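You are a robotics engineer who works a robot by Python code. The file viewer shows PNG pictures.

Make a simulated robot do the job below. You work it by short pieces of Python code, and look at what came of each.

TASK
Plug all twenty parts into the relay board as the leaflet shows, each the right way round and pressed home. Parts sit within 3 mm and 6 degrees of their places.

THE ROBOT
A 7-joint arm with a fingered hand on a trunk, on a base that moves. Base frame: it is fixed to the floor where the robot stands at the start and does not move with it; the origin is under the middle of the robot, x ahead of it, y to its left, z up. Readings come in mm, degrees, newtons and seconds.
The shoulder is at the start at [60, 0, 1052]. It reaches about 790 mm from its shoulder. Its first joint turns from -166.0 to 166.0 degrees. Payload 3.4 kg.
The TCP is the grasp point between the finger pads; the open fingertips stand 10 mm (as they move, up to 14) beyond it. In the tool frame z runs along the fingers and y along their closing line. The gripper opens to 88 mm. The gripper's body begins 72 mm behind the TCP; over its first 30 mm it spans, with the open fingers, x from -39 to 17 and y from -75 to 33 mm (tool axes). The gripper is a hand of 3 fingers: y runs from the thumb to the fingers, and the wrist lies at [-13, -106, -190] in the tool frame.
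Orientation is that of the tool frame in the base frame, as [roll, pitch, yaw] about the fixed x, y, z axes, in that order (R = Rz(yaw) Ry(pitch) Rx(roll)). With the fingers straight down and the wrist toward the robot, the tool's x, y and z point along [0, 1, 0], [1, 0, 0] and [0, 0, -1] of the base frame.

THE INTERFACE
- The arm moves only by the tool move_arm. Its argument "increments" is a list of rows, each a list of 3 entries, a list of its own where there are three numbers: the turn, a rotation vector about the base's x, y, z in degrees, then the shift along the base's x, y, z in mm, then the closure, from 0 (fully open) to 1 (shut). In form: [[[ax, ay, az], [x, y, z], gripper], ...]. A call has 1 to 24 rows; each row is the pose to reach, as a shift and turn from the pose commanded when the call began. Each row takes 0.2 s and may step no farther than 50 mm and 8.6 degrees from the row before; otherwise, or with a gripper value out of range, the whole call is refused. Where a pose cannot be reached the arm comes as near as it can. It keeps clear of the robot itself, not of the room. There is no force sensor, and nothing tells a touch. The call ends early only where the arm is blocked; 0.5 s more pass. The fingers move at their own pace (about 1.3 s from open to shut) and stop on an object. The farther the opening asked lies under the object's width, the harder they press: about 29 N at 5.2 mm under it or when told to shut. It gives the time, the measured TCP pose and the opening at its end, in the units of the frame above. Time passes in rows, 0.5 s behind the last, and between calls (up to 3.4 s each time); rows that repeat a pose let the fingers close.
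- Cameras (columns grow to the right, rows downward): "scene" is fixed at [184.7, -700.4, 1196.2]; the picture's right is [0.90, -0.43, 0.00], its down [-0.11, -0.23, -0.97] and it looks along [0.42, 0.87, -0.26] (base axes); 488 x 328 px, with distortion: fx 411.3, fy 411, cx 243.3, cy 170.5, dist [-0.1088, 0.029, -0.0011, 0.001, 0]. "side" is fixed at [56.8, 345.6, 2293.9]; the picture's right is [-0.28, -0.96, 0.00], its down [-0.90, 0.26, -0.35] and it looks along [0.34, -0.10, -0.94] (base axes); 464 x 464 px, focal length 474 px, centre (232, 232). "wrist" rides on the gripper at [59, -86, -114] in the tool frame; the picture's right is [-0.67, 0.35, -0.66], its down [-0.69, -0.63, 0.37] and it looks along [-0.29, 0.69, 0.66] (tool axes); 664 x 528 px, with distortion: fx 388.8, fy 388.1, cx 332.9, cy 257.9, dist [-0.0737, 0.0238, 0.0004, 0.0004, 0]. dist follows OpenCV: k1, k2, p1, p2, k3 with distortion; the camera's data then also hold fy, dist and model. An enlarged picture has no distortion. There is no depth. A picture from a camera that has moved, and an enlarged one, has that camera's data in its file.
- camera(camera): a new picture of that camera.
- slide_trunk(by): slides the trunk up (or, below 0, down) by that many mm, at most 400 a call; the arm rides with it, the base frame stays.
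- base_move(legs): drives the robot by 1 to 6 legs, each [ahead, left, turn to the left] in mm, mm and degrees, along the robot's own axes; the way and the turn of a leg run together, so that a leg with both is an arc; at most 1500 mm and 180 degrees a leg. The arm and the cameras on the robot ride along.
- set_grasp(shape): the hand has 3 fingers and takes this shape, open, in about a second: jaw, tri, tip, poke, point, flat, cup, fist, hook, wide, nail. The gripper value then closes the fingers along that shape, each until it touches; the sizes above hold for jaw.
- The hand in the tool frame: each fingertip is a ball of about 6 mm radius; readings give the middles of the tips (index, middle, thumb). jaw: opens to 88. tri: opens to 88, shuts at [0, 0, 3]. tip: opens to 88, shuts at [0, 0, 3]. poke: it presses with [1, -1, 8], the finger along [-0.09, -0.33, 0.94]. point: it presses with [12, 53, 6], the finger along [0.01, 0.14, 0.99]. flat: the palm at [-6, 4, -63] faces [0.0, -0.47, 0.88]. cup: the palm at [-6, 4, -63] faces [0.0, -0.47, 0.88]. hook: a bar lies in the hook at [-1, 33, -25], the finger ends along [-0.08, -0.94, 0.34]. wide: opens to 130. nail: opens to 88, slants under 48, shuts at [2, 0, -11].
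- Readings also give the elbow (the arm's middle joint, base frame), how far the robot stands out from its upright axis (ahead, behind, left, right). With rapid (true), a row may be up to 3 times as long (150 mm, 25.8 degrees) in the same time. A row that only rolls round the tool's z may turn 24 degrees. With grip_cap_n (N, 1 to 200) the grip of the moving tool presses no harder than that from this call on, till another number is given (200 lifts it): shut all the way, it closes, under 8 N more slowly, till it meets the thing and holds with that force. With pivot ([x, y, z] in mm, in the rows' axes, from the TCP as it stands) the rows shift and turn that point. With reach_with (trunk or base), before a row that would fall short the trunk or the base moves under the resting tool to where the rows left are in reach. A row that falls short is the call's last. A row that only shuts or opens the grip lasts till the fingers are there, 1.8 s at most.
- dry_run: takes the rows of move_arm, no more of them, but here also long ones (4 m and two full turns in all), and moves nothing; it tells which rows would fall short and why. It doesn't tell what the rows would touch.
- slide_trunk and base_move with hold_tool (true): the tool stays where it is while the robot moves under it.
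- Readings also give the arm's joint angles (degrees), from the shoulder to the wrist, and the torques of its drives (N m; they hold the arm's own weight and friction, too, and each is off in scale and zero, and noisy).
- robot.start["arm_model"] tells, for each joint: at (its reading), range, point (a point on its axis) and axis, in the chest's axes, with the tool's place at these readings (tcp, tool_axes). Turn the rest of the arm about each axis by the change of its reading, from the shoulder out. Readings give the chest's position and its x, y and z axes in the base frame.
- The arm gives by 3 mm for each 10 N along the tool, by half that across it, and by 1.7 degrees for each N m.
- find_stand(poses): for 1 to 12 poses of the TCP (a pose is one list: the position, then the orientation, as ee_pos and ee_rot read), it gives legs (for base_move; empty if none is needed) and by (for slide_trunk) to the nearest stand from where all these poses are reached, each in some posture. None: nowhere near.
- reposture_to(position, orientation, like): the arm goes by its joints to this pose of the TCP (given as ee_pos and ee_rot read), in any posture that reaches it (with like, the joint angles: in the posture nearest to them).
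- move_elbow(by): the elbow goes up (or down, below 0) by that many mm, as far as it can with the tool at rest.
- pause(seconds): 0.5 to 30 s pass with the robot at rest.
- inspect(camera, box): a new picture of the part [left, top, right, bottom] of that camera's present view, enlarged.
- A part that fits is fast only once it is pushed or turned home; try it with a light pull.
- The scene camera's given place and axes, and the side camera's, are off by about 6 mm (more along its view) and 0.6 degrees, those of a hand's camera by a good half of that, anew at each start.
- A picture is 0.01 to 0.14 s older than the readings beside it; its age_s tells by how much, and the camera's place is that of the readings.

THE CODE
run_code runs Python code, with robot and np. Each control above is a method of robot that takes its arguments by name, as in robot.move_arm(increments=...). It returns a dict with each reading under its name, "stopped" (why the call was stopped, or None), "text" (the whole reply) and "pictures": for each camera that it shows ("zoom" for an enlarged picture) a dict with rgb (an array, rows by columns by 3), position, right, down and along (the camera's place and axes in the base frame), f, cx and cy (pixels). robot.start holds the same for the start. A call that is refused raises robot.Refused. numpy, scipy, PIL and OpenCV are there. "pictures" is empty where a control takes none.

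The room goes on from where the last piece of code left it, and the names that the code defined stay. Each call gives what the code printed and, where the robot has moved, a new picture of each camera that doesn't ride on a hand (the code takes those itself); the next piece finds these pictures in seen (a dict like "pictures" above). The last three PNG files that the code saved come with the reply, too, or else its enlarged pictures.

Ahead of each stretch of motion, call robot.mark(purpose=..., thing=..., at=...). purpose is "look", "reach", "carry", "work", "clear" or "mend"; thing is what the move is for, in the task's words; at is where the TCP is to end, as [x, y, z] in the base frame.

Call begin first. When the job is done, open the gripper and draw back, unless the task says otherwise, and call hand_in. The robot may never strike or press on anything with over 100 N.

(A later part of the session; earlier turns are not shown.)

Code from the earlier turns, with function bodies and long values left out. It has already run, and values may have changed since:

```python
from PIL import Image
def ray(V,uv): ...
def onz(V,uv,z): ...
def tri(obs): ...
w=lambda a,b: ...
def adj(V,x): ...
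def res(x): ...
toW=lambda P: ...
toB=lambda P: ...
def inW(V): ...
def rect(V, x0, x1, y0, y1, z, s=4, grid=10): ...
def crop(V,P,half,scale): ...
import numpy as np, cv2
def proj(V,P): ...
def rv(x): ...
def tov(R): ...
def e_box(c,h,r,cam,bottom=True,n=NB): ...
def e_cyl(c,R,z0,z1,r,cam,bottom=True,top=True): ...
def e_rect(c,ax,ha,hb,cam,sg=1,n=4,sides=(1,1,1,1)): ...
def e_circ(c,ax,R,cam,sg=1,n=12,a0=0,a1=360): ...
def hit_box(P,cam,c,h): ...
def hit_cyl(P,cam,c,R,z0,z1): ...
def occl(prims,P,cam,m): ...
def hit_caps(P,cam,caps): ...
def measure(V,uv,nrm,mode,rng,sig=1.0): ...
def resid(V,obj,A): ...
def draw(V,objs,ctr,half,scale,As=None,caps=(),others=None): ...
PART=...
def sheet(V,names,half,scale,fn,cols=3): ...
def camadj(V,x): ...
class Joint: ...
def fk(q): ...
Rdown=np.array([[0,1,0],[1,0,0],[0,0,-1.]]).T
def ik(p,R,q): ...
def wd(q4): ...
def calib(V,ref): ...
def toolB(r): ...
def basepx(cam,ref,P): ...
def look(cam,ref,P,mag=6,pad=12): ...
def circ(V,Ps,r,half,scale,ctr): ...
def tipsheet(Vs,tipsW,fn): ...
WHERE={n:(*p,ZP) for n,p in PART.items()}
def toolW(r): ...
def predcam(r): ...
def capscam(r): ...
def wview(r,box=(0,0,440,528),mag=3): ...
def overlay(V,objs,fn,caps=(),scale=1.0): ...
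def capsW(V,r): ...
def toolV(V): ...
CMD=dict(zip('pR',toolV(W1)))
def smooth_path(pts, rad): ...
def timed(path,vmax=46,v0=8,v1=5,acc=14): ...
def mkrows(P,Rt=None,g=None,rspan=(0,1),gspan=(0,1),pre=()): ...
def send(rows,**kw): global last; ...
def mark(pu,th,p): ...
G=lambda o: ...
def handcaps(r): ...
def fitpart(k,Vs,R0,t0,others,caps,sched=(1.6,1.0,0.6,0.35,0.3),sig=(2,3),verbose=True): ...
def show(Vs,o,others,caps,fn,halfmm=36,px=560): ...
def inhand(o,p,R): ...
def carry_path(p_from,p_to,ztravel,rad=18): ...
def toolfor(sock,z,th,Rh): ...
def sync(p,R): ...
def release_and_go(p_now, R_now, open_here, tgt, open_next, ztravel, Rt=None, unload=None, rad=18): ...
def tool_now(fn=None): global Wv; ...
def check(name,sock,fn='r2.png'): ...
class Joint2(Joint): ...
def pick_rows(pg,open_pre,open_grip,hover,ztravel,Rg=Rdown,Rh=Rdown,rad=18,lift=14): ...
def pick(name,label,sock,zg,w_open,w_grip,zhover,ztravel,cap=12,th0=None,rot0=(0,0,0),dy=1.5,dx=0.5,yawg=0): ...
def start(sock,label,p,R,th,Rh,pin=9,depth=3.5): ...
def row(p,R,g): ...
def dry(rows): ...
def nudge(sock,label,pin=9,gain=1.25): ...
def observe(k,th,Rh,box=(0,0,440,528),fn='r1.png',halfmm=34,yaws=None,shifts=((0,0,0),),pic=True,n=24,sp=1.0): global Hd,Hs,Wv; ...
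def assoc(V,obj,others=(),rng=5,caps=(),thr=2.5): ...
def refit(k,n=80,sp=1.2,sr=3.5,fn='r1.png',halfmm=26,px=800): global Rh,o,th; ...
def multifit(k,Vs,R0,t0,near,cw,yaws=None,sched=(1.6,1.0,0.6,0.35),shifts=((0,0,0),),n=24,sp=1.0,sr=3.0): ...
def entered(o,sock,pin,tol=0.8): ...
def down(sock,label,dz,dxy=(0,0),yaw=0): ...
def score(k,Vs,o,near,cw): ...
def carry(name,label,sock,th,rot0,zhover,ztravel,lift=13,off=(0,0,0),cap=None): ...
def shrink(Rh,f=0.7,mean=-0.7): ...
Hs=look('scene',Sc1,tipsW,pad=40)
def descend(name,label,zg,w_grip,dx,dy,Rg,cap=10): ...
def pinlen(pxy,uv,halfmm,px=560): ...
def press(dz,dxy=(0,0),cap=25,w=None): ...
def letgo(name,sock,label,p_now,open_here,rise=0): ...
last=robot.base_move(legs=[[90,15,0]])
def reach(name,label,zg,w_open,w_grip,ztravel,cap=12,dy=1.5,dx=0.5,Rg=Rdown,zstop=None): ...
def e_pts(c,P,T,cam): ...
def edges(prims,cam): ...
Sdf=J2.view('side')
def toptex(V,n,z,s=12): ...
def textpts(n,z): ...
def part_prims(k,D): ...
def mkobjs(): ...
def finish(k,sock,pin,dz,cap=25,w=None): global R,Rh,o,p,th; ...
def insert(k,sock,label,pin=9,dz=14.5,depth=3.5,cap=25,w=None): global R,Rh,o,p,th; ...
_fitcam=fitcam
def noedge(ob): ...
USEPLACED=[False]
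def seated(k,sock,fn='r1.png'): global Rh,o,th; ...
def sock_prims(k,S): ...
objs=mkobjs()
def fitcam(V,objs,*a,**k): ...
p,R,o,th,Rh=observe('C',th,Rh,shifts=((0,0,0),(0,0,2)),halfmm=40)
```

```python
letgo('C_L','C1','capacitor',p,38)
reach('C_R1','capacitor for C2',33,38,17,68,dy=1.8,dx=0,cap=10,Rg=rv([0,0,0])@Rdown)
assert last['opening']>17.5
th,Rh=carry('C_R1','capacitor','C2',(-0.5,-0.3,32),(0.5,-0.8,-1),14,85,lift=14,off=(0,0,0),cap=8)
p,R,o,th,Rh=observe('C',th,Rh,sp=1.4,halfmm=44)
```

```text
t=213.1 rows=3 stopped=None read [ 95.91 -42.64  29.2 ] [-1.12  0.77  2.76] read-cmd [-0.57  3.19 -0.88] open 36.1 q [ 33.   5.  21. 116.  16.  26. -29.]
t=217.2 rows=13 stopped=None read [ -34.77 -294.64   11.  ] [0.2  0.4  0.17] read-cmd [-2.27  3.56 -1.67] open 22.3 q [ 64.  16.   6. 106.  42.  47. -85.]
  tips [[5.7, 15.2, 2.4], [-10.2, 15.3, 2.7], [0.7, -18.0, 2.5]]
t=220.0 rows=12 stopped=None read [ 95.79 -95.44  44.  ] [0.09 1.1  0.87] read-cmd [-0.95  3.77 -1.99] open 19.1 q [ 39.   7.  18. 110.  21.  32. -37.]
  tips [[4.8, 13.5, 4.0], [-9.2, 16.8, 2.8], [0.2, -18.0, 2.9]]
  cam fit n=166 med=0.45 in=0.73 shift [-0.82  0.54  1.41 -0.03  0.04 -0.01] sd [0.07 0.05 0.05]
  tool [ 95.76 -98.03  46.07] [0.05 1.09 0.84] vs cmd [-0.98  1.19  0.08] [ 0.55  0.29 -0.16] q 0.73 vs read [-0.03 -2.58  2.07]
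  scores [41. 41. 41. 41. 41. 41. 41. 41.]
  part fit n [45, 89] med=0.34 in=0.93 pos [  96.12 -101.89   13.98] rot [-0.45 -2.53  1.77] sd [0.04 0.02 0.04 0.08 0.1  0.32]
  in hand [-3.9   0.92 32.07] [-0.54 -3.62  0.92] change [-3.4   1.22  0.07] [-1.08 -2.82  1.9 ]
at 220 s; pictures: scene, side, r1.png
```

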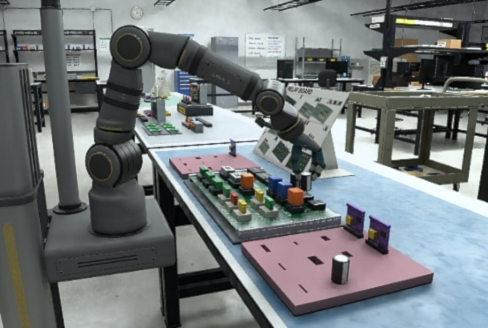

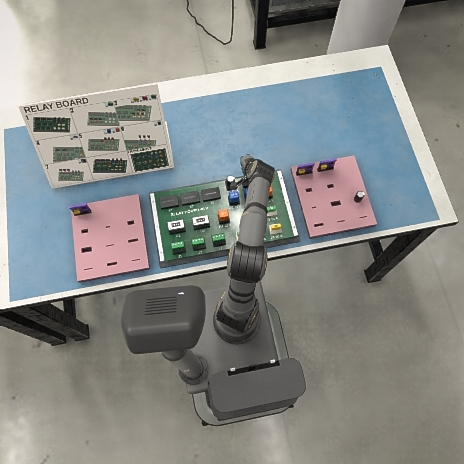

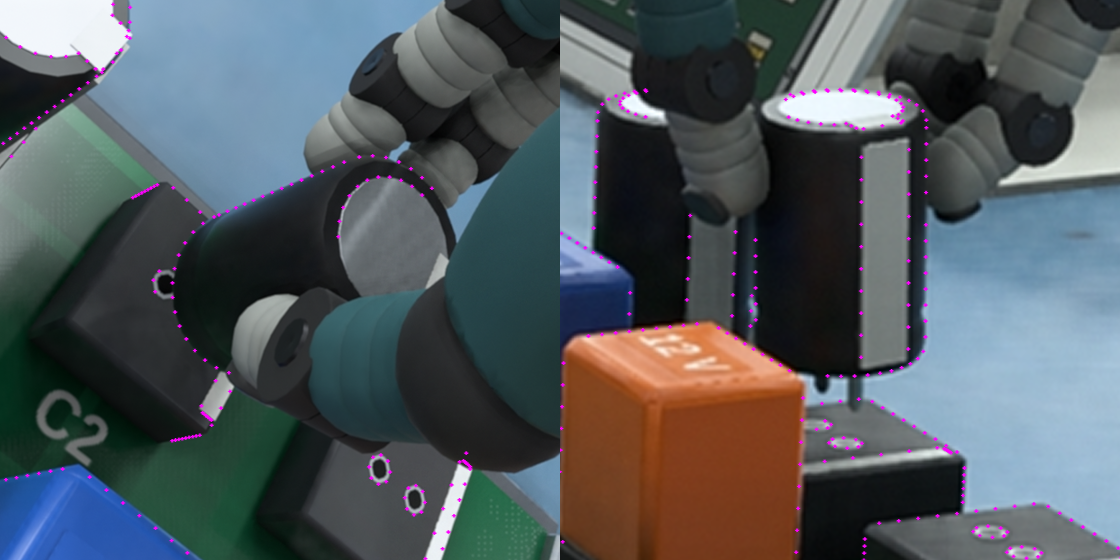

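```python
print(insert('C','C2','capacitor',8.5,14.4,cap=22,w=12))
```

```text
t=221.8 rows=6 stopped=None read [ 97.37 -94.    38.2 ] [ 0.33  3.4  -1.02] read-cmd [0.2 2.4 1.1] open 20.3 q [ 37.   9.  17. 108.  16.  32. -30.]
  cam fit n=131 med=0.59 in=0.81 shift [-0.95 -0.19 -0.81  0.01  0.01 -0.03] sd [0.07 0.07 0.05]
  tool [ 97.26 -97.2   38.02] [ 0.31  3.39 -1.  ] vs cmd [ 0.09 -0.8   0.92] [-0.23 -0.23 -0.07] q 0.81 vs read [-0.11 -3.19 -0.18]
  scores [39. 39. 39. 39. 39. 39. 39. 39.]
  part fit n [44, 86] med=0.33 in=0.93 pos [  96.26 -100.94    6.83] rot [-0.34 -0.54  0.2 ] sd [0.04 0.03 0.04 0.08 0.12 0.33]
  in hand [-3.91  0.91 31.16] [-0.65 -3.94  1.18] change [-0.01 -0.01 -0.91] [-0.11 -0.32  0.26]
  tip off [ 0.34 -0.99] z 6.83 rot [-0.34 -0.54  0.2 ] NOT IN
False
at 222 s; pictures: scene, side, r1.png
```

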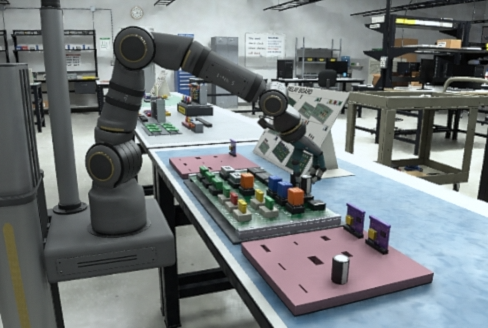

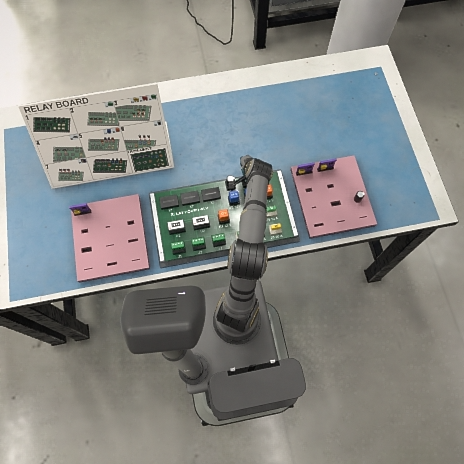

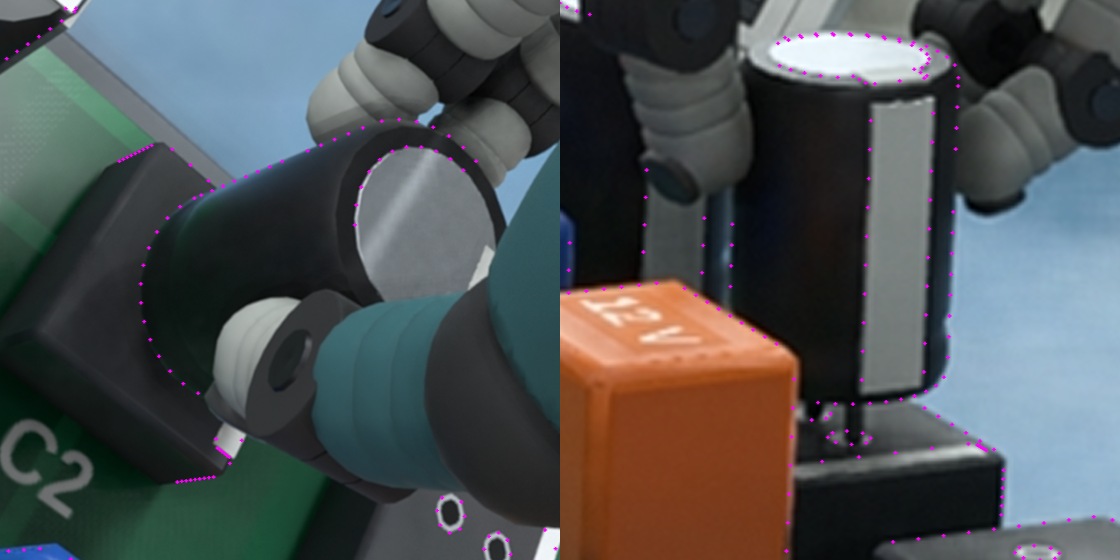

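```python
def press2(dz,dxy,cap,w):
    n=int(np.ceil(dz/3.2));f=np.linspace(0,1,n+1)[1:]**1.15;c=CMD['p']+[dxy[0],dxy[1],0]
    rows=[row(c+[0,0,0.4],CMD['R'],CMD['g']),row(c-[0,0,0.8],CMD['R'],G(w))]+[row(c-[0,0,0.8+(dz-0.8)*x],CMD['R'],G(w)) for x in f]
    r=send(rows,grip_cap_n=cap);print('  tips',r['fingertips'],'tq',r['joint torques'])
press2(14.6,(-0.4,1.1),22,12)
p,R,o,th,Rh=observe('C',th,Rh,pic=False,n=1);seated('C','C2')
```

```text
t=223.6 rows=7 stopped=None read [ 96.94 -92.43  29.7 ] [ 0.22  3.1  -0.83] read-cmd [0.17 2.87 7.2 ] open 19.0 q [ 36.  10.  17. 109.  16.  30. -31.]
  tips [[5.2, 13.1, 2.7], [-9.9, 15.5, 3.6], [0.2, -16.2, 1.6]] tq [0.75, -0.64, -1.71, 0.09, -0.55, 0.58, -0.14]
  cam fit n=119 med=0.42 in=0.74 shift [-0.82 -0.03 -1.35  0.01  0.   -0.02] sd [0.07 0.07 0.05]
  tool [ 96.94 -95.46  28.96] [ 0.21  3.09 -0.81] vs cmd [ 0.17 -0.16  6.46] [-0.33 -0.52  0.12] q 0.74 vs read [ 0.01 -3.03 -0.74]
  scores [-4.]
  part fit n [21, 44] med=0.34 in=0.86 pos [  95.71 -100.42   -3.02] rot [-2.26  2.2   0.32] sd [0.07 0.05 0.11 0.15 0.21 0.46]
  in hand [-5.08  0.57 31.98] [-2.49 -0.91  1.06] change [-1.18 -0.34  0.81] [-1.87  3.01 -0.2 ]
  scores [29. 29. 29. 29. 29. 29. 29. 29.]
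  part fit n [33, 84] med=0.29 in=0.89 pos [  96.02 -100.08   -0.33] rot [-0.03  0.85  0.16] sd [0.04 0.03 0.04 0.09 0.16 0.35]
  seat off [ 0.02 -0.08  0.07] in hand [-4.73  0.72 29.29]
at 224 s; pictures: scene, side, r1.png
```

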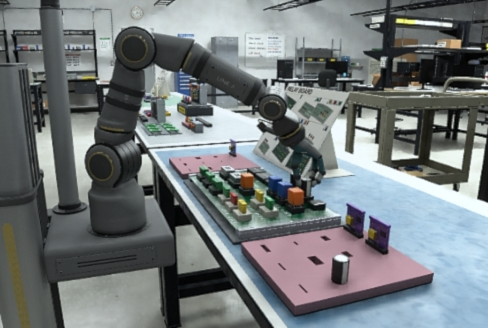

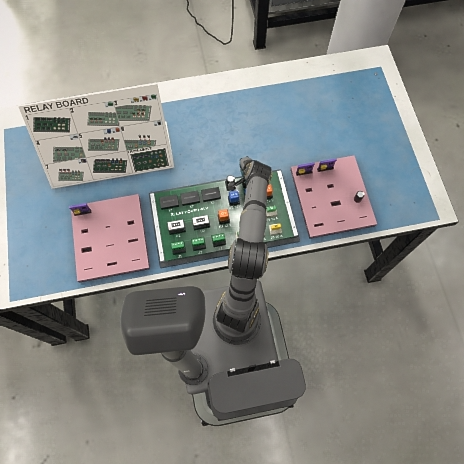

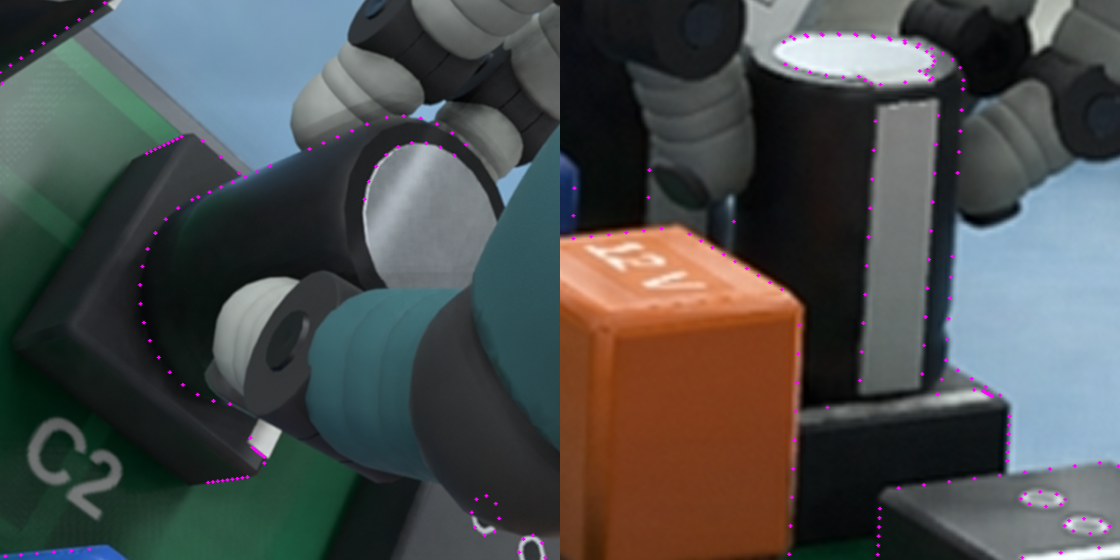

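```python
letgo('C_R1','C2','capacitor',p,38)
reach('C_R2','capacitor for C3',33.3,38,17,68,dy=0.8,dx=0,cap=10,Rg=rv([0,0,0])@Rdown)
assert last['opening']>17.5
th,Rh=carry('C_R2','capacitor','C3',(-1.5,0.3,32),(0,-2,0),14,63,lift=14,off=(0,-0.5,0),cap=8)
p,R,o,th,Rh=observe('C',th,Rh,sp=1.4,halfmm=44)
```

```text
t=225.1 rows=3 stopped=None read [ 97.03 -93.53  28.4 ] [ 0.43  3.6  -0.92] read-cmd [ 0.09  1.93 -0.26] open 37.5 q [ 36.  10.  17. 109.  16.  31. -31.]
t=230.5 rows=15 stopped=None read [ -31.83 -448.15   12.2 ] [-0.4  -0.2  -0.13] read-cmd [ 0.67  1.05 -0.77] open 19.4 q [ 71.  47.   8.  58.  32.  63. -78.]
  tips [[5.7, 16.9, 3.7], [-10.0, 14.1, 3.0], [0.5, -16.4, 1.9]]
t=233.7 rows=13 stopped=None read [  96.11 -151.02   46.1 ] [ 0.    1.8  -0.03] read-cmd [-0.71  2.98  0.11] open 19.4 q [ 42.  12.  15. 103.  23.  36. -44.]
  tips [[6.5, 16.1, 3.3], [-9.4, 14.8, 2.8], [0.5, -16.4, 1.9]]
  cam fit n=195 med=0.51 in=0.77 shift [ 0.22  0.72 -1.42  0.03  0.01 -0.09] sd [0.07 0.05 0.05]
  tool [  97.21 -153.31   45.34] [-0.06  1.8   0.04] vs cmd [ 0.39  0.69 -0.65] [-0.06 -0.2   0.05] q 0.77 vs read [ 1.1  -2.29 -0.76]
  scores [41. 41. 41. 41. 41. 41. 41. 41.]
  part fit n [52, 86] med=0.34 in=0.91 pos [  95.66 -152.65   11.85] rot [-0.59  2.1  -0.55] sd [0.04 0.03 0.04 0.08 0.11 0.32]
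  in hand [ 0.7  -0.49 33.52] [-0.52  0.3  -0.61] change [ 2.2  -0.79  1.52] [-0.51  2.3  -0.62]
at 234 s; pictures: scene, side, r1.png
```

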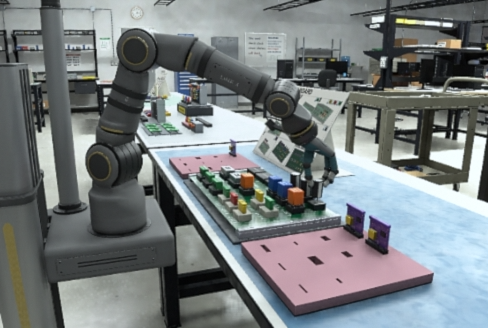

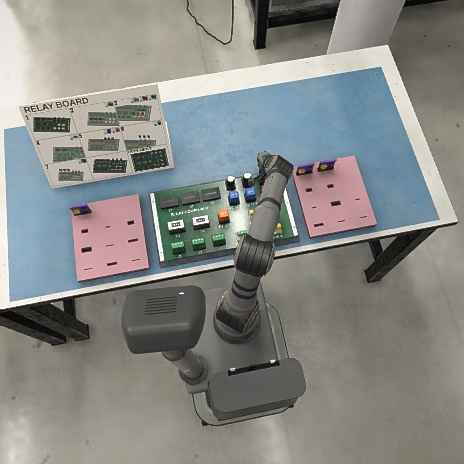

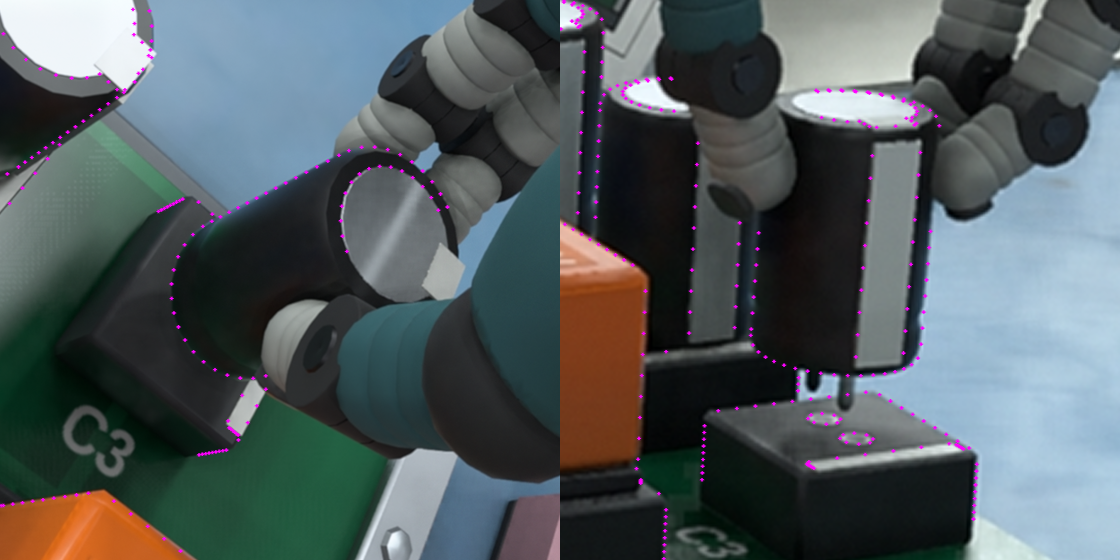

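```python
print(insert('C','C3','capacitor',8.5,14.4,cap=22,w=12))
```

```text
t=235.3 rows=6 stopped=None read [  96.38 -154.21   40.1 ] [0.3  0.1  0.67] read-cmd [0.06 1.79 1.59] open 20.6 q [ 44.  13.  16. 105.  28.  34. -50.]
  cam fit n=159 med=0.22 in=0.87 shift [-0.75  0.45 -0.93 -0.02  0.01  0.03] sd [0.07 0.05 0.06]
  tool [  96.39 -156.8    39.76] [0.31 0.1  0.63] vs cmd [ 0.07 -0.8   1.25] [-0.22  0.4   0.03] q 0.87 vs read [ 0.01 -2.59 -0.34]
  scores [39. 39. 39. 39. 39. 39. 39. 39.]
  part fit n [50, 86] med=0.28 in=0.88 pos [  95.98 -155.75    6.74] rot [-0.47  0.24 -0.51] sd [0.04 0.03 0.04 0.09 0.11 0.31]
  in hand [ 0.88 -0.35 33.02] [-0.77  0.14 -1.15] change [ 0.18  0.14 -0.5 ] [-0.26 -0.16 -0.54]
  tip off [-0.06 -0.82] z 6.74 rot [-0.47  0.24 -0.51] NOT IN
False
at 235 s; pictures: scene, side, r1.png
```

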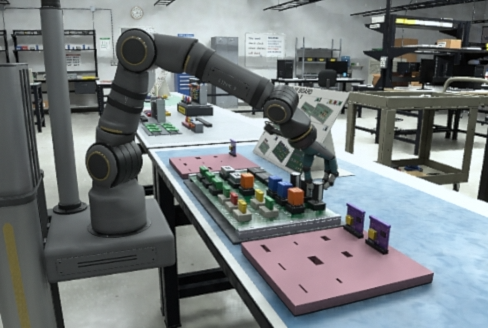

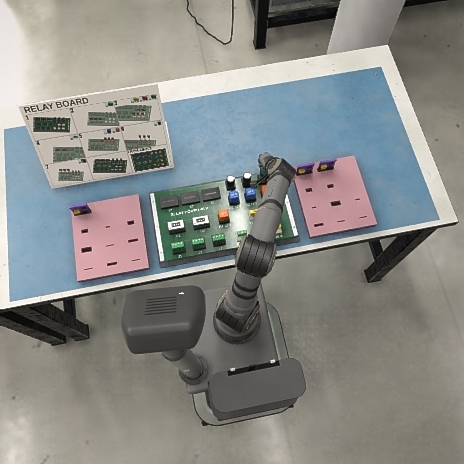

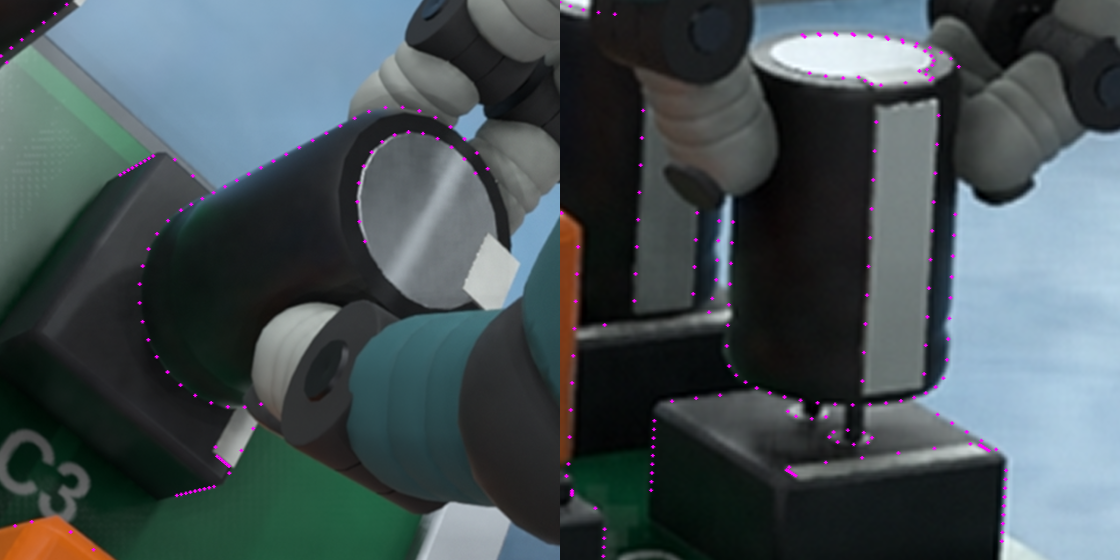

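```python
press2(14.5,(-0.2,0.7),22,12)
p,R,o,th,Rh=observe('C',th,Rh,pic=False,n=1);seated('C','C3')
```

```text
t=237.0 rows=7 stopped=None read [  97.09 -154.35   30.8 ] [ 0.3  -0.3   0.77] read-cmd [0.97 0.95 6.79] open 19.5 q [ 45.  13.  16. 106.  28.  32. -51.]
  tips [[4.3, 15.3, 2.9], [-10.3, 13.0, 1.2], [0.3, -17.3, 2.6]] tq [0.9, -0.89, -1.19, 1.09, -0.57, 0.55, -0.19]
  cam fit n=139 med=0.29 in=0.84 shift [-1.9   1.48  0.14 -0.04  0.04  0.01] sd [0.07 0.05 0.05]
  tool [  95.96 -155.99   31.58] [ 0.27 -0.3   0.73] vs cmd [-0.16 -0.69  7.57] [-0.25 -0.    0.12] q 0.84 vs read [-1.13 -1.65  0.78]
  scores [34.]
  part fit n [47, 86] med=0.34 in=0.89 pos [  95.9  -155.05   -0.2 ] rot [ 0.8  -0.94 -0.23] sd [0.04 0.03 0.04 0.09 0.13 0.32]
  in hand [ 0.79 -0.22 31.79] [ 0.52 -0.64 -0.95] change [-0.09  0.13 -1.23] [ 1.29 -0.8   0.2 ]
  scores [35. 35. 35. 35. 35. 35. 35. 35.]
  part fit n [47, 86] med=0.34 in=0.89 pos [  95.9  -155.05   -0.2 ] rot [ 0.8  -0.94 -0.22] sd [0.04 0.03 0.04 0.09 0.13 0.32]
  seat off [-0.1  -0.05  0.2 ] in hand [ 0.79 -0.22 31.79]
at 237 s; pictures: scene, side, r1.png
```

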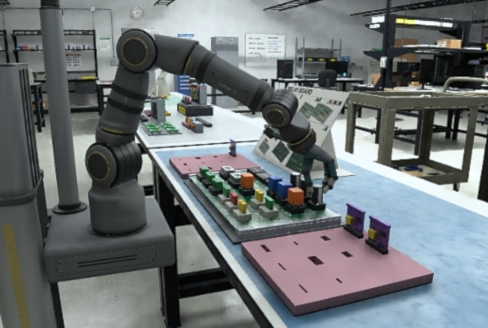

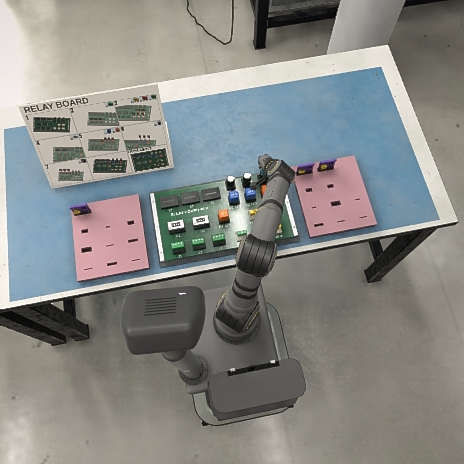

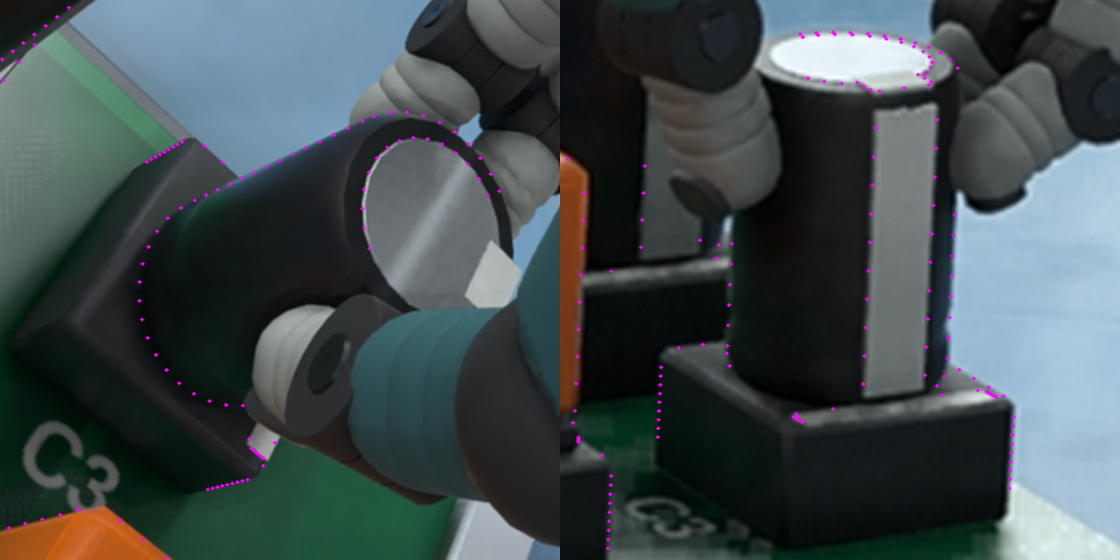

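```python
print('leaflet corner',onz(Sdf,(715,167),-38))
letgo('C_R2','C3','capacitor',p,38)
Rg=rv([0,-3,0])@Rdown
reach('X_R1','card for X2',57,25,0,72,dy=0.8,dx=2.3,cap=8,Rg=Rg,zstop=54)
p,R=tool_now('r1.png')
tipsW=np.array(last['fingertips'])@R.T+p;print(tipsW)
```

```text
leaflet corner [214.1  130.29 -38.  ]
t=238.6 rows=3 stopped=None read [  95.41 -153.38   30.5 ] [0.3  0.   0.57] read-cmd [-0.55  2.61 -0.78] open 38.1 q [ 45.  13.  16. 106.  28.  32. -51.]
t=240.7 rows=8 stopped=None read [  99.79 -299.04   53.5 ] [ 0.   -2.7   0.17] read-cmd [-0.01  0.16 -0.5 ] open 26.6 q [ 54.  30.  11.  78.  30.  47. -62.]
  tips [[4.9, 18.2, 2.8], [-8.3, 18.4, 3.6], [-0.3, -19.8, 2.4]]
  cam fit n=357 med=0.38 in=0.86 shift [-0.77  0.45 -0.22  0.06 -0.04  0.02] sd [0.06 0.05 0.04]
  tool [  99.89 -301.43   53.86] [ 0.06 -2.72  0.21] vs cmd [ 0.09 -2.23 -0.14] [0.05 0.28 0.21]
[[ 118.19 -296.46   51.93]
 [ 118.47 -309.66   51.13]
 [  80.23 -301.8    50.52]]
at 241 s; pictures: scene, side, r1.png
```

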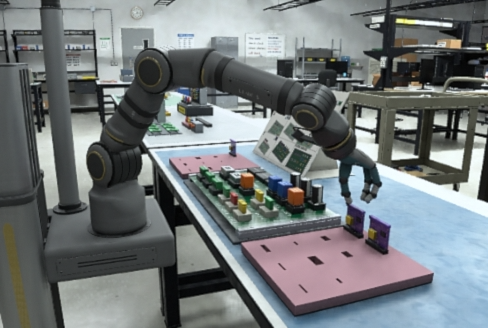

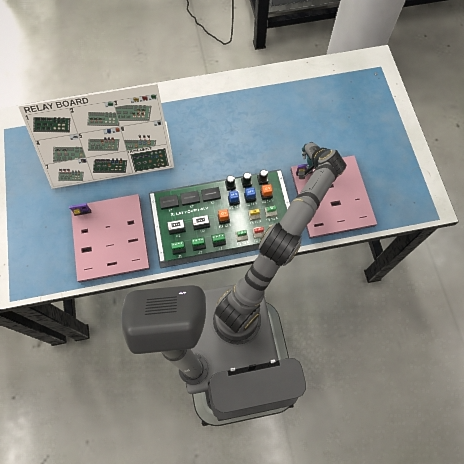

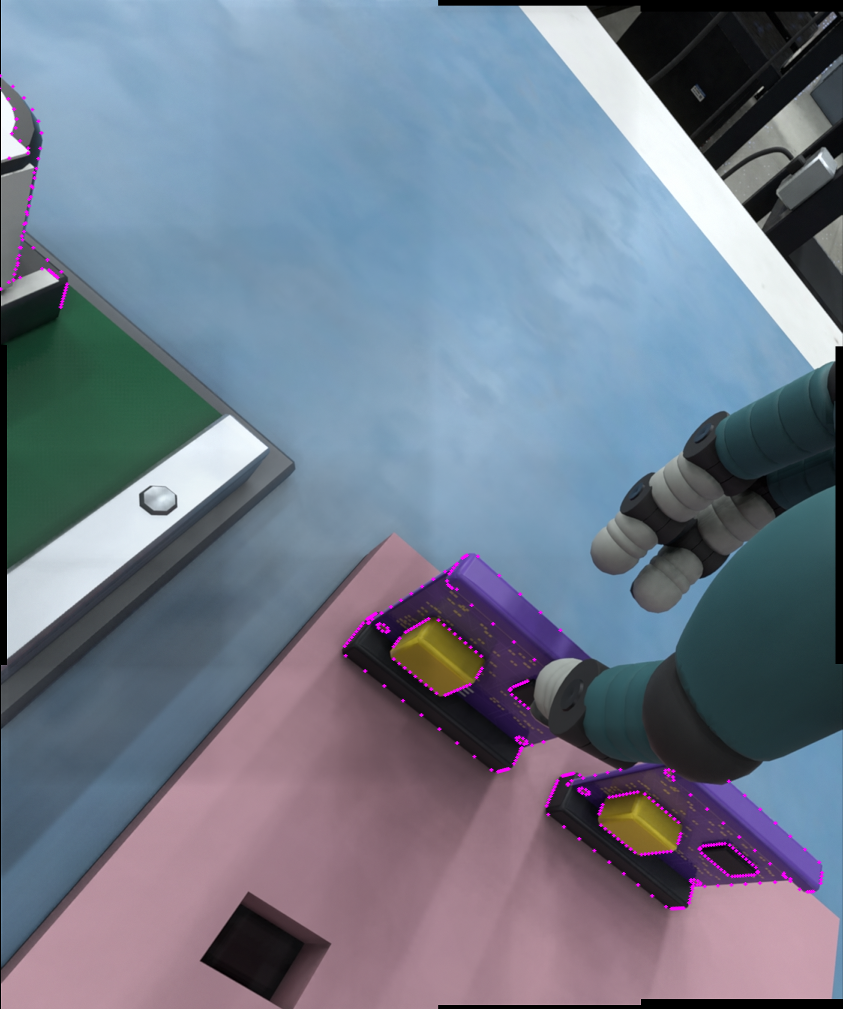

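```python
sync(p,R);descend('X_R1','card for X2',56.8,0,2.2,1.0,R,cap=8)
WHERE['X_R1']=None;objs=mkobjs()
th=np.array([-1,-2.2,56.5]);Rh=Rdown.T@rv([0,3,0])
p,R,o,th,Rh=observe('X',th,Rh,sp=1.0)
```

```text
t=243.5 rows=5 stopped=None read [  98.59 -294.42   36.  ] [ 0.   -2.7   0.17] read-cmd [-1.11  4.58 -0.47] open 5.8 q [ 54.  31.  12.  81.  31.  44. -64.]
  tips [[4.5, 5.1, 3.2], [-8.4, 7.1, 2.9], [-0.9, -10.8, 2.5]]
  cam fit n=158 med=0.41 in=0.77 shift [ 0.56 -0.13 -0.2   0.02  0.01  0.01] sd [0.06 0.09 0.05]
  tool [ 100.   -297.55   36.43] [ 0.01 -2.72  0.17] vs cmd [ 0.3   1.45 -0.04] [-0.05 -0.01 -0.04] q 0.77 vs read [ 1.41 -3.12  0.43]
  scores [104. 104. 104. 104. 104. 104. 104. 104.]
  part fit n [140, 177] med=0.29 in=0.91 pos [  97.03 -300.22  -20.35] rot [ 0.08 -0.36  0.96] sd [0.02 0.01 0.03 0.03 0.05 0.04]
  in hand [-2.66 -5.67 56.58] [0.09 2.36 0.79] change [-1.66 -3.47  0.08] [ 0.11 -0.64  0.79]
at 244 s; pictures: scene, side, r1.png
```

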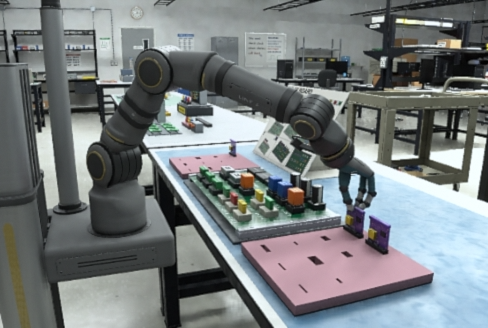

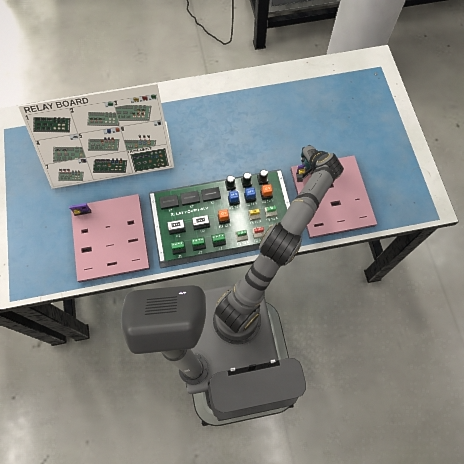

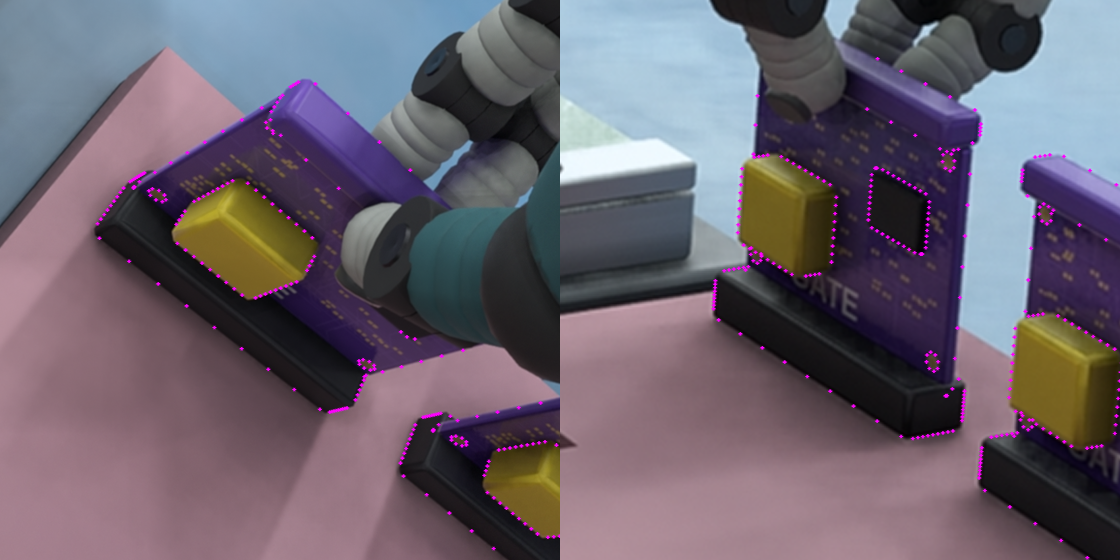

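```python
def carry_card(name,sock,th,Rh,zhover,vias,off=(0,0,0),cap=8,lift=15):
    pt,Rt=toolfor(sock,zhover,th,Rh);pt=pt+off;pg=CMD['p'];Rg=CMD['R'];g=CMD['g']
    p1=pg+[0,0,lift];rows=[row(pg+[0,0,lift*0.35],Rg,g),row(p1,Rg,g)]
    pts=[p1,p1+[0,0,18]]+[np.array(v,float) for v in vias]+[np.array([pt[0],pt[1],vias[-1][2]]),pt]
    P=timed(smooth_path(pts,14),v0=13,v1=4,acc=12);n=len(P);w=tov(Rt@Rg.T)
    rows+=[row(q,rv(w*float(np.clip(i/max(1,n-3),0,1)))@Rg,g) for i,q in enumerate(P)]
    print(np.round(P).astype(int).tolist())
    dry(rows);mark('carry','card to '+sock,pt);send(rows,grip_cap_n=cap);print('  tips',last['fingertips'])
    WHERE[name]=None;globals()['objs']=mkobjs()
carry_card('X_R1','X2',th,Rh,16,[(96,-262,118)],off=(0,0.5,0))
p,R,o,th,Rh=observe('X',th,Rh,sp=1.5)
```

```text
[[100, -298, 64], [98, -286, 86], [96, -263, 113], [94, -219, 118], [92, -174, 118], [90, -129, 118], [87, -84, 118], [85, -39, 118], [83, 5, 118], [81, 50, 118], [79, 89, 115], [78, 98, 92], [78, 98, 77], [78, 98, 73]]
t=247.4 rows=16 stopped=None read [ 78.67 104.32  73.4 ] [-0.32 -2.8  -0.82] read-cmd [0.3  6.13 0.64] open 4.0 q [ 39.  -8.  49. 119.  -6.  27.  17.]
  tips [[4.8, 5.0, 2.5], [-10.8, 5.9, 2.9], [0.0, -11.3, 2.0]]
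  cam fit n=157 med=0.42 in=0.64 shift [-1.6  -0.85 -0.02 -0.07  0.02  0.1 ] sd [0.08 0.07 0.06]
  tool [ 77.74 100.36  73.94] [-0.29 -2.79 -0.94] vs cmd [-0.63  2.17  1.18] [-0.2  -0.43 -0.15] q 0.64 vs read [-0.93 -3.96  0.54]
  scores [98. 98. 98. 98. 98. 98. 98. 97.]
  part fit n [143, 170] med=0.27 in=0.91 pos [74.22 98.2  17.05] rot [ 0.55  0.16 -0.54] sd [0.03 0.02 0.04 0.03 0.06 0.05]
  in hand [-1.96 -6.26 56.66] [0.82 2.96 0.39] change [ 0.7  -0.59  0.08] [ 0.72  0.6  -0.42]
at 247 s; pictures: scene, side, r1.png
```

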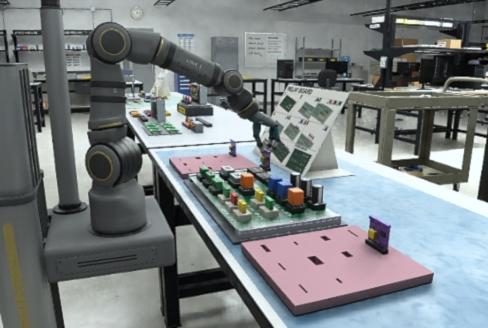

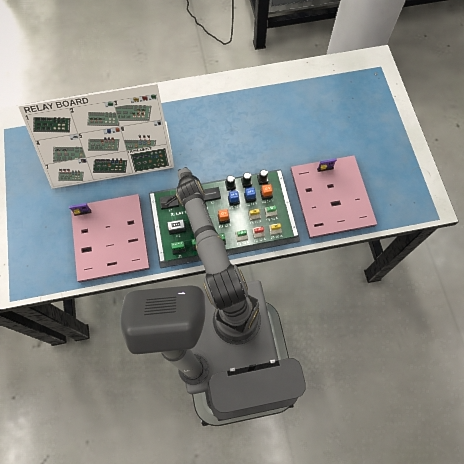

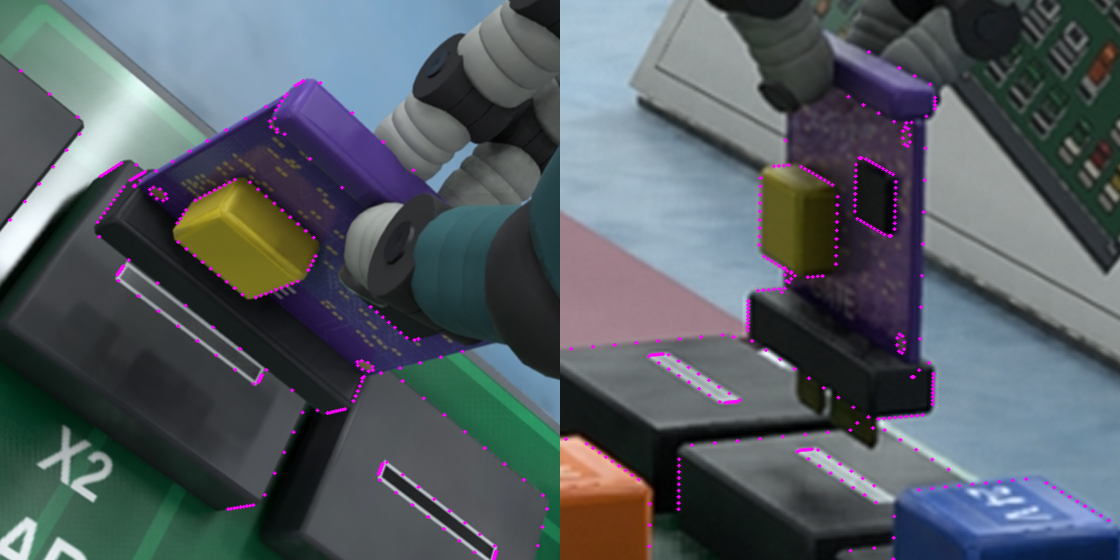

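```python
pinlen((0,-16),(875,447),48);pinlen((0,5),(823,415),48)
Image.fromarray(np.hstack([rect(Wv,75-24,75+24,y-34,y+34,0,12,5) for y in(95,25)])).save('r1.png')
pl=np.array([[o[2]+o[1]@[0,y,z] for y in np.arange(32,-32,-1/12)] for z in np.arange(10,-14,-1/12)]);uv=proj(Hs,pl.reshape(-1,3)).reshape(*pl.shape[:2],2).astype(np.float32)
im=cv2.remap(Hs['rgb'],uv[...,0],uv[...,1],cv2.INTER_CUBIC);im=(255*(im/255.)**0.5).astype(np.uint8)
for y in range(-30,31,5): cv2.putText(im,str(y),(int((32-y)*12)-8,20),0,0.4,(255,255,0));cv2.line(im,(int((32-y)*12),0),(int((32-y)*12),8),(255,255,0))
for z in(5,0,-5,-10): cv2.putText(im,str(z),(12,int((10-z)*12)+4),0,0.4,(255,255,0));cv2.line(im,(0,int((10-z)*12)),(10,int((10-z)*12)),(255,255,0))
Image.fromarray(im).save('r2.png')
```

```text
7 [872.96 439.55] (875, 447)
8 [872.81 445.2 ] (875, 447)
9 [872.66 450.85] (875, 447)
10 [872.51 456.5 ] (875, 447)
11 [872.36 462.14] (875, 447)
12 [872.21 467.78] (875, 447)
7 [825.44 408.1 ] (823, 415)
8 [825.3  413.67] (823, 415)
9 [825.16 419.23] (823, 415)
10 [825.03 424.8 ] (823, 415)
11 [824.89 430.36] (823, 415)
12 [824.75 435.91] (823, 415)
at 247 s; pictures: r1.png, r2.png
```

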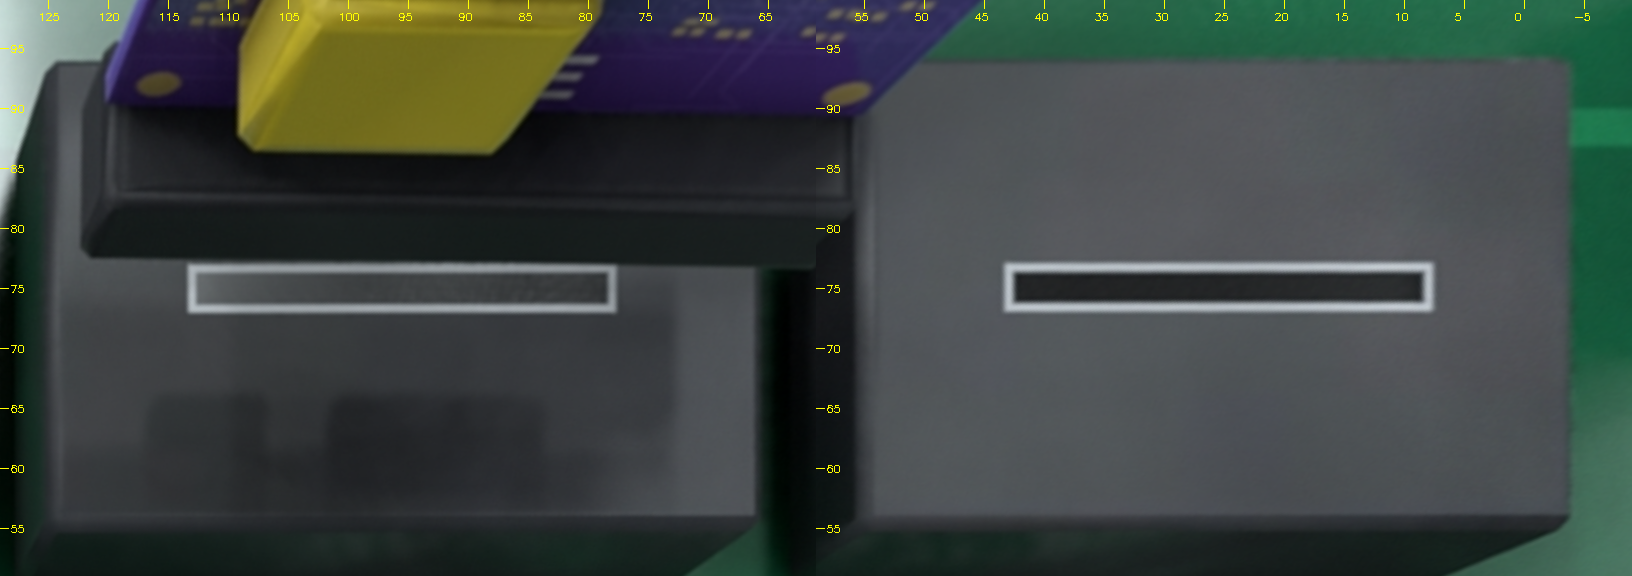

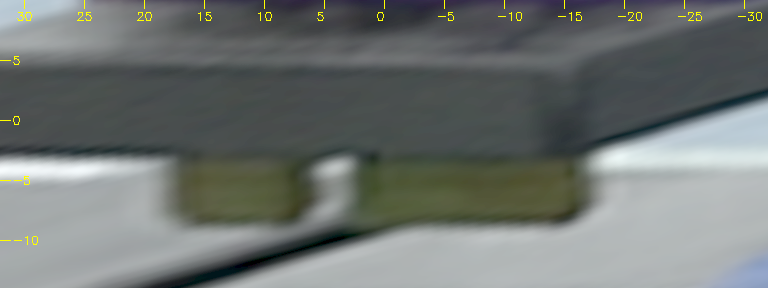

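```python
start('X2','card',p,R,th,Rh,8.4,3.5)
p,R,o,th,Rh=observe('X',th,Rh,shifts=((0,0,0),(0,0,2)));entered(o,'X2',8.4)
```

```text
t=249.2 rows=6 stopped=None read [ 80.23 100.14  62.3 ] [-0.71 -2.8  -0.41] read-cmd [1.89 2.4  0.53] open 4.0 q [ 40.  -6.  50. 120.  -9.  25.  19.]
  cam fit n=150 med=0.47 in=0.73 shift [-1.74  0.43 -0.37 -0.02  0.    0.02] sd [0.08 0.07 0.07]
  tool [79.25 97.55 62.51] [-0.7  -2.79 -0.44] vs cmd [ 0.91 -0.19  0.74] [ 0.12  0.16 -0.05] q 0.73 vs read [-0.98 -2.59  0.21]
  scores [82. 82. 82. 81. 81. 81. 81. 81.]
  part fit n [137, 164] med=0.35 in=0.91 pos [74.98 94.91  6.52] rot [0.17 1.14 0.07] sd [0.03 0.02 0.04 0.04 0.06 0.05]
  in hand [-2.   -6.97 55.75] [0.87 3.94 0.51] change [-0.04 -0.71 -0.91] [0.05 0.98 0.13]
  tip off [-0.19 -0.07] z 6.52 rot [0.17 1.14 0.07] OK
at 249 s; pictures: scene, side, r1.png
```

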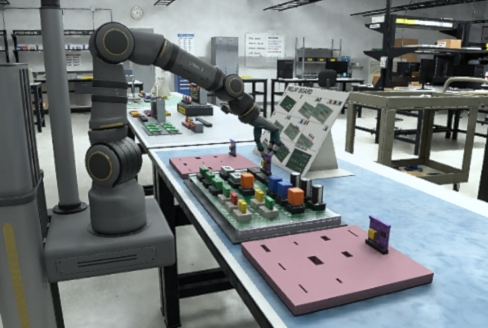

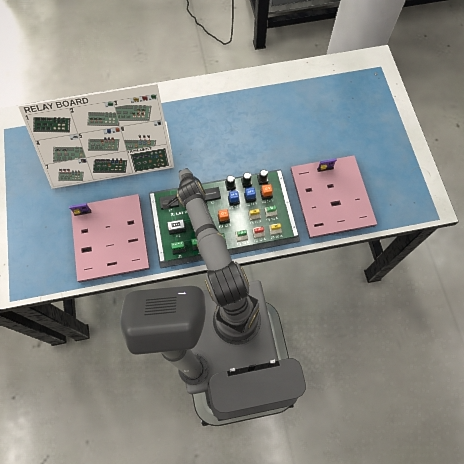

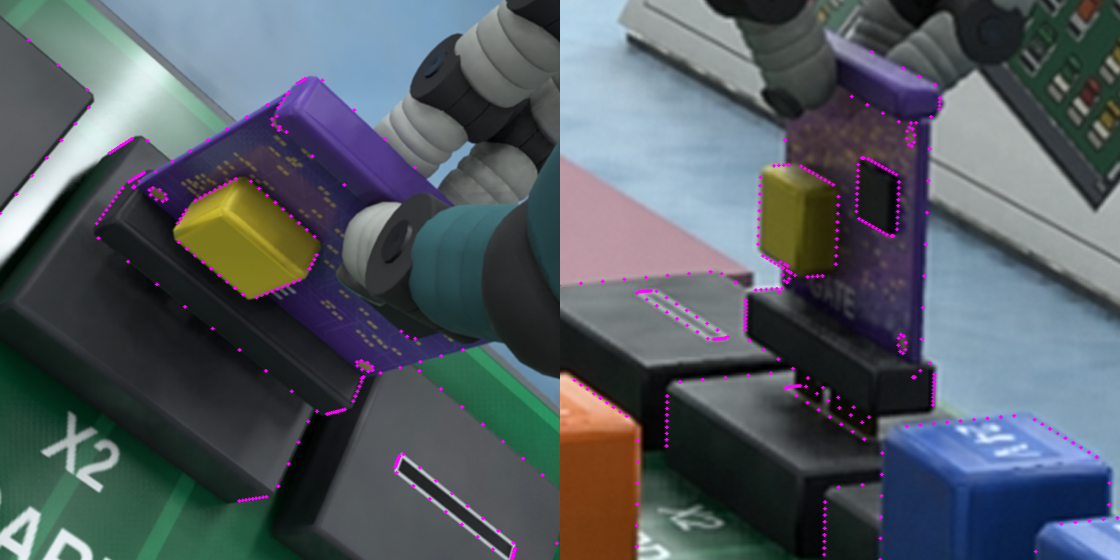

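```python
press(13.8,(-1.2,0),25)
p,R,o,th,Rh=observe('X',th,Rh,pic=False,n=1);seated('X','X2')
```

```text
t=250.5 rows=5 stopped=None read [ 79.32 100.26  54.3 ] [-0.71 -3.   -0.51] read-cmd [2.18 2.52 6.33] open 3.0 q [ 40.  -5.  51. 121. -12.  23.  22.]
  tips [[4.8, 5.0, 2.5], [-7.5, 6.3, 3.1], [1.4, -8.3, 3.1]] tq [-0.35, 1.23, 0.78, 1.47, 0.17, 1.26, -0.06]
  cam fit n=152 med=0.52 in=0.82 shift [-0.69 -0.09  0.02 -0.    0.01 -0.02] sd [0.08 0.06 0.06]
  tool [79.43 97.15 54.94] [-0.73 -3.   -0.51] vs cmd [ 2.29 -0.59  6.97] [ 0.09 -0.04 -0.12] q 0.82 vs read [ 0.11 -3.12  0.64]
  scores [70.]
  part fit n [154, 156] med=0.34 in=0.85 pos [75.1  94.94  0.82] rot [-0.25  1.83 -0.1 ] sd [0.03 0.02 0.04 0.04 0.07 0.04]
  in hand [-1.57 -7.13 53.84] [0.47 4.82 0.43] change [ 0.43 -0.16 -1.9 ] [-0.41  0.89 -0.07]
  scores [70. 70. 70. 70. 70. 70. 70. 70.]
  part fit n [152, 156] med=0.34 in=0.84 pos [75.1  94.94  0.82] rot [-0.25  1.83 -0.1 ] sd [0.03 0.02 0.04 0.04 0.07 0.04]
  seat off [ 0.1  -0.06  1.22] in hand [-1.57 -7.13 53.84]
at 251 s; pictures: scene, side, r1.png
```

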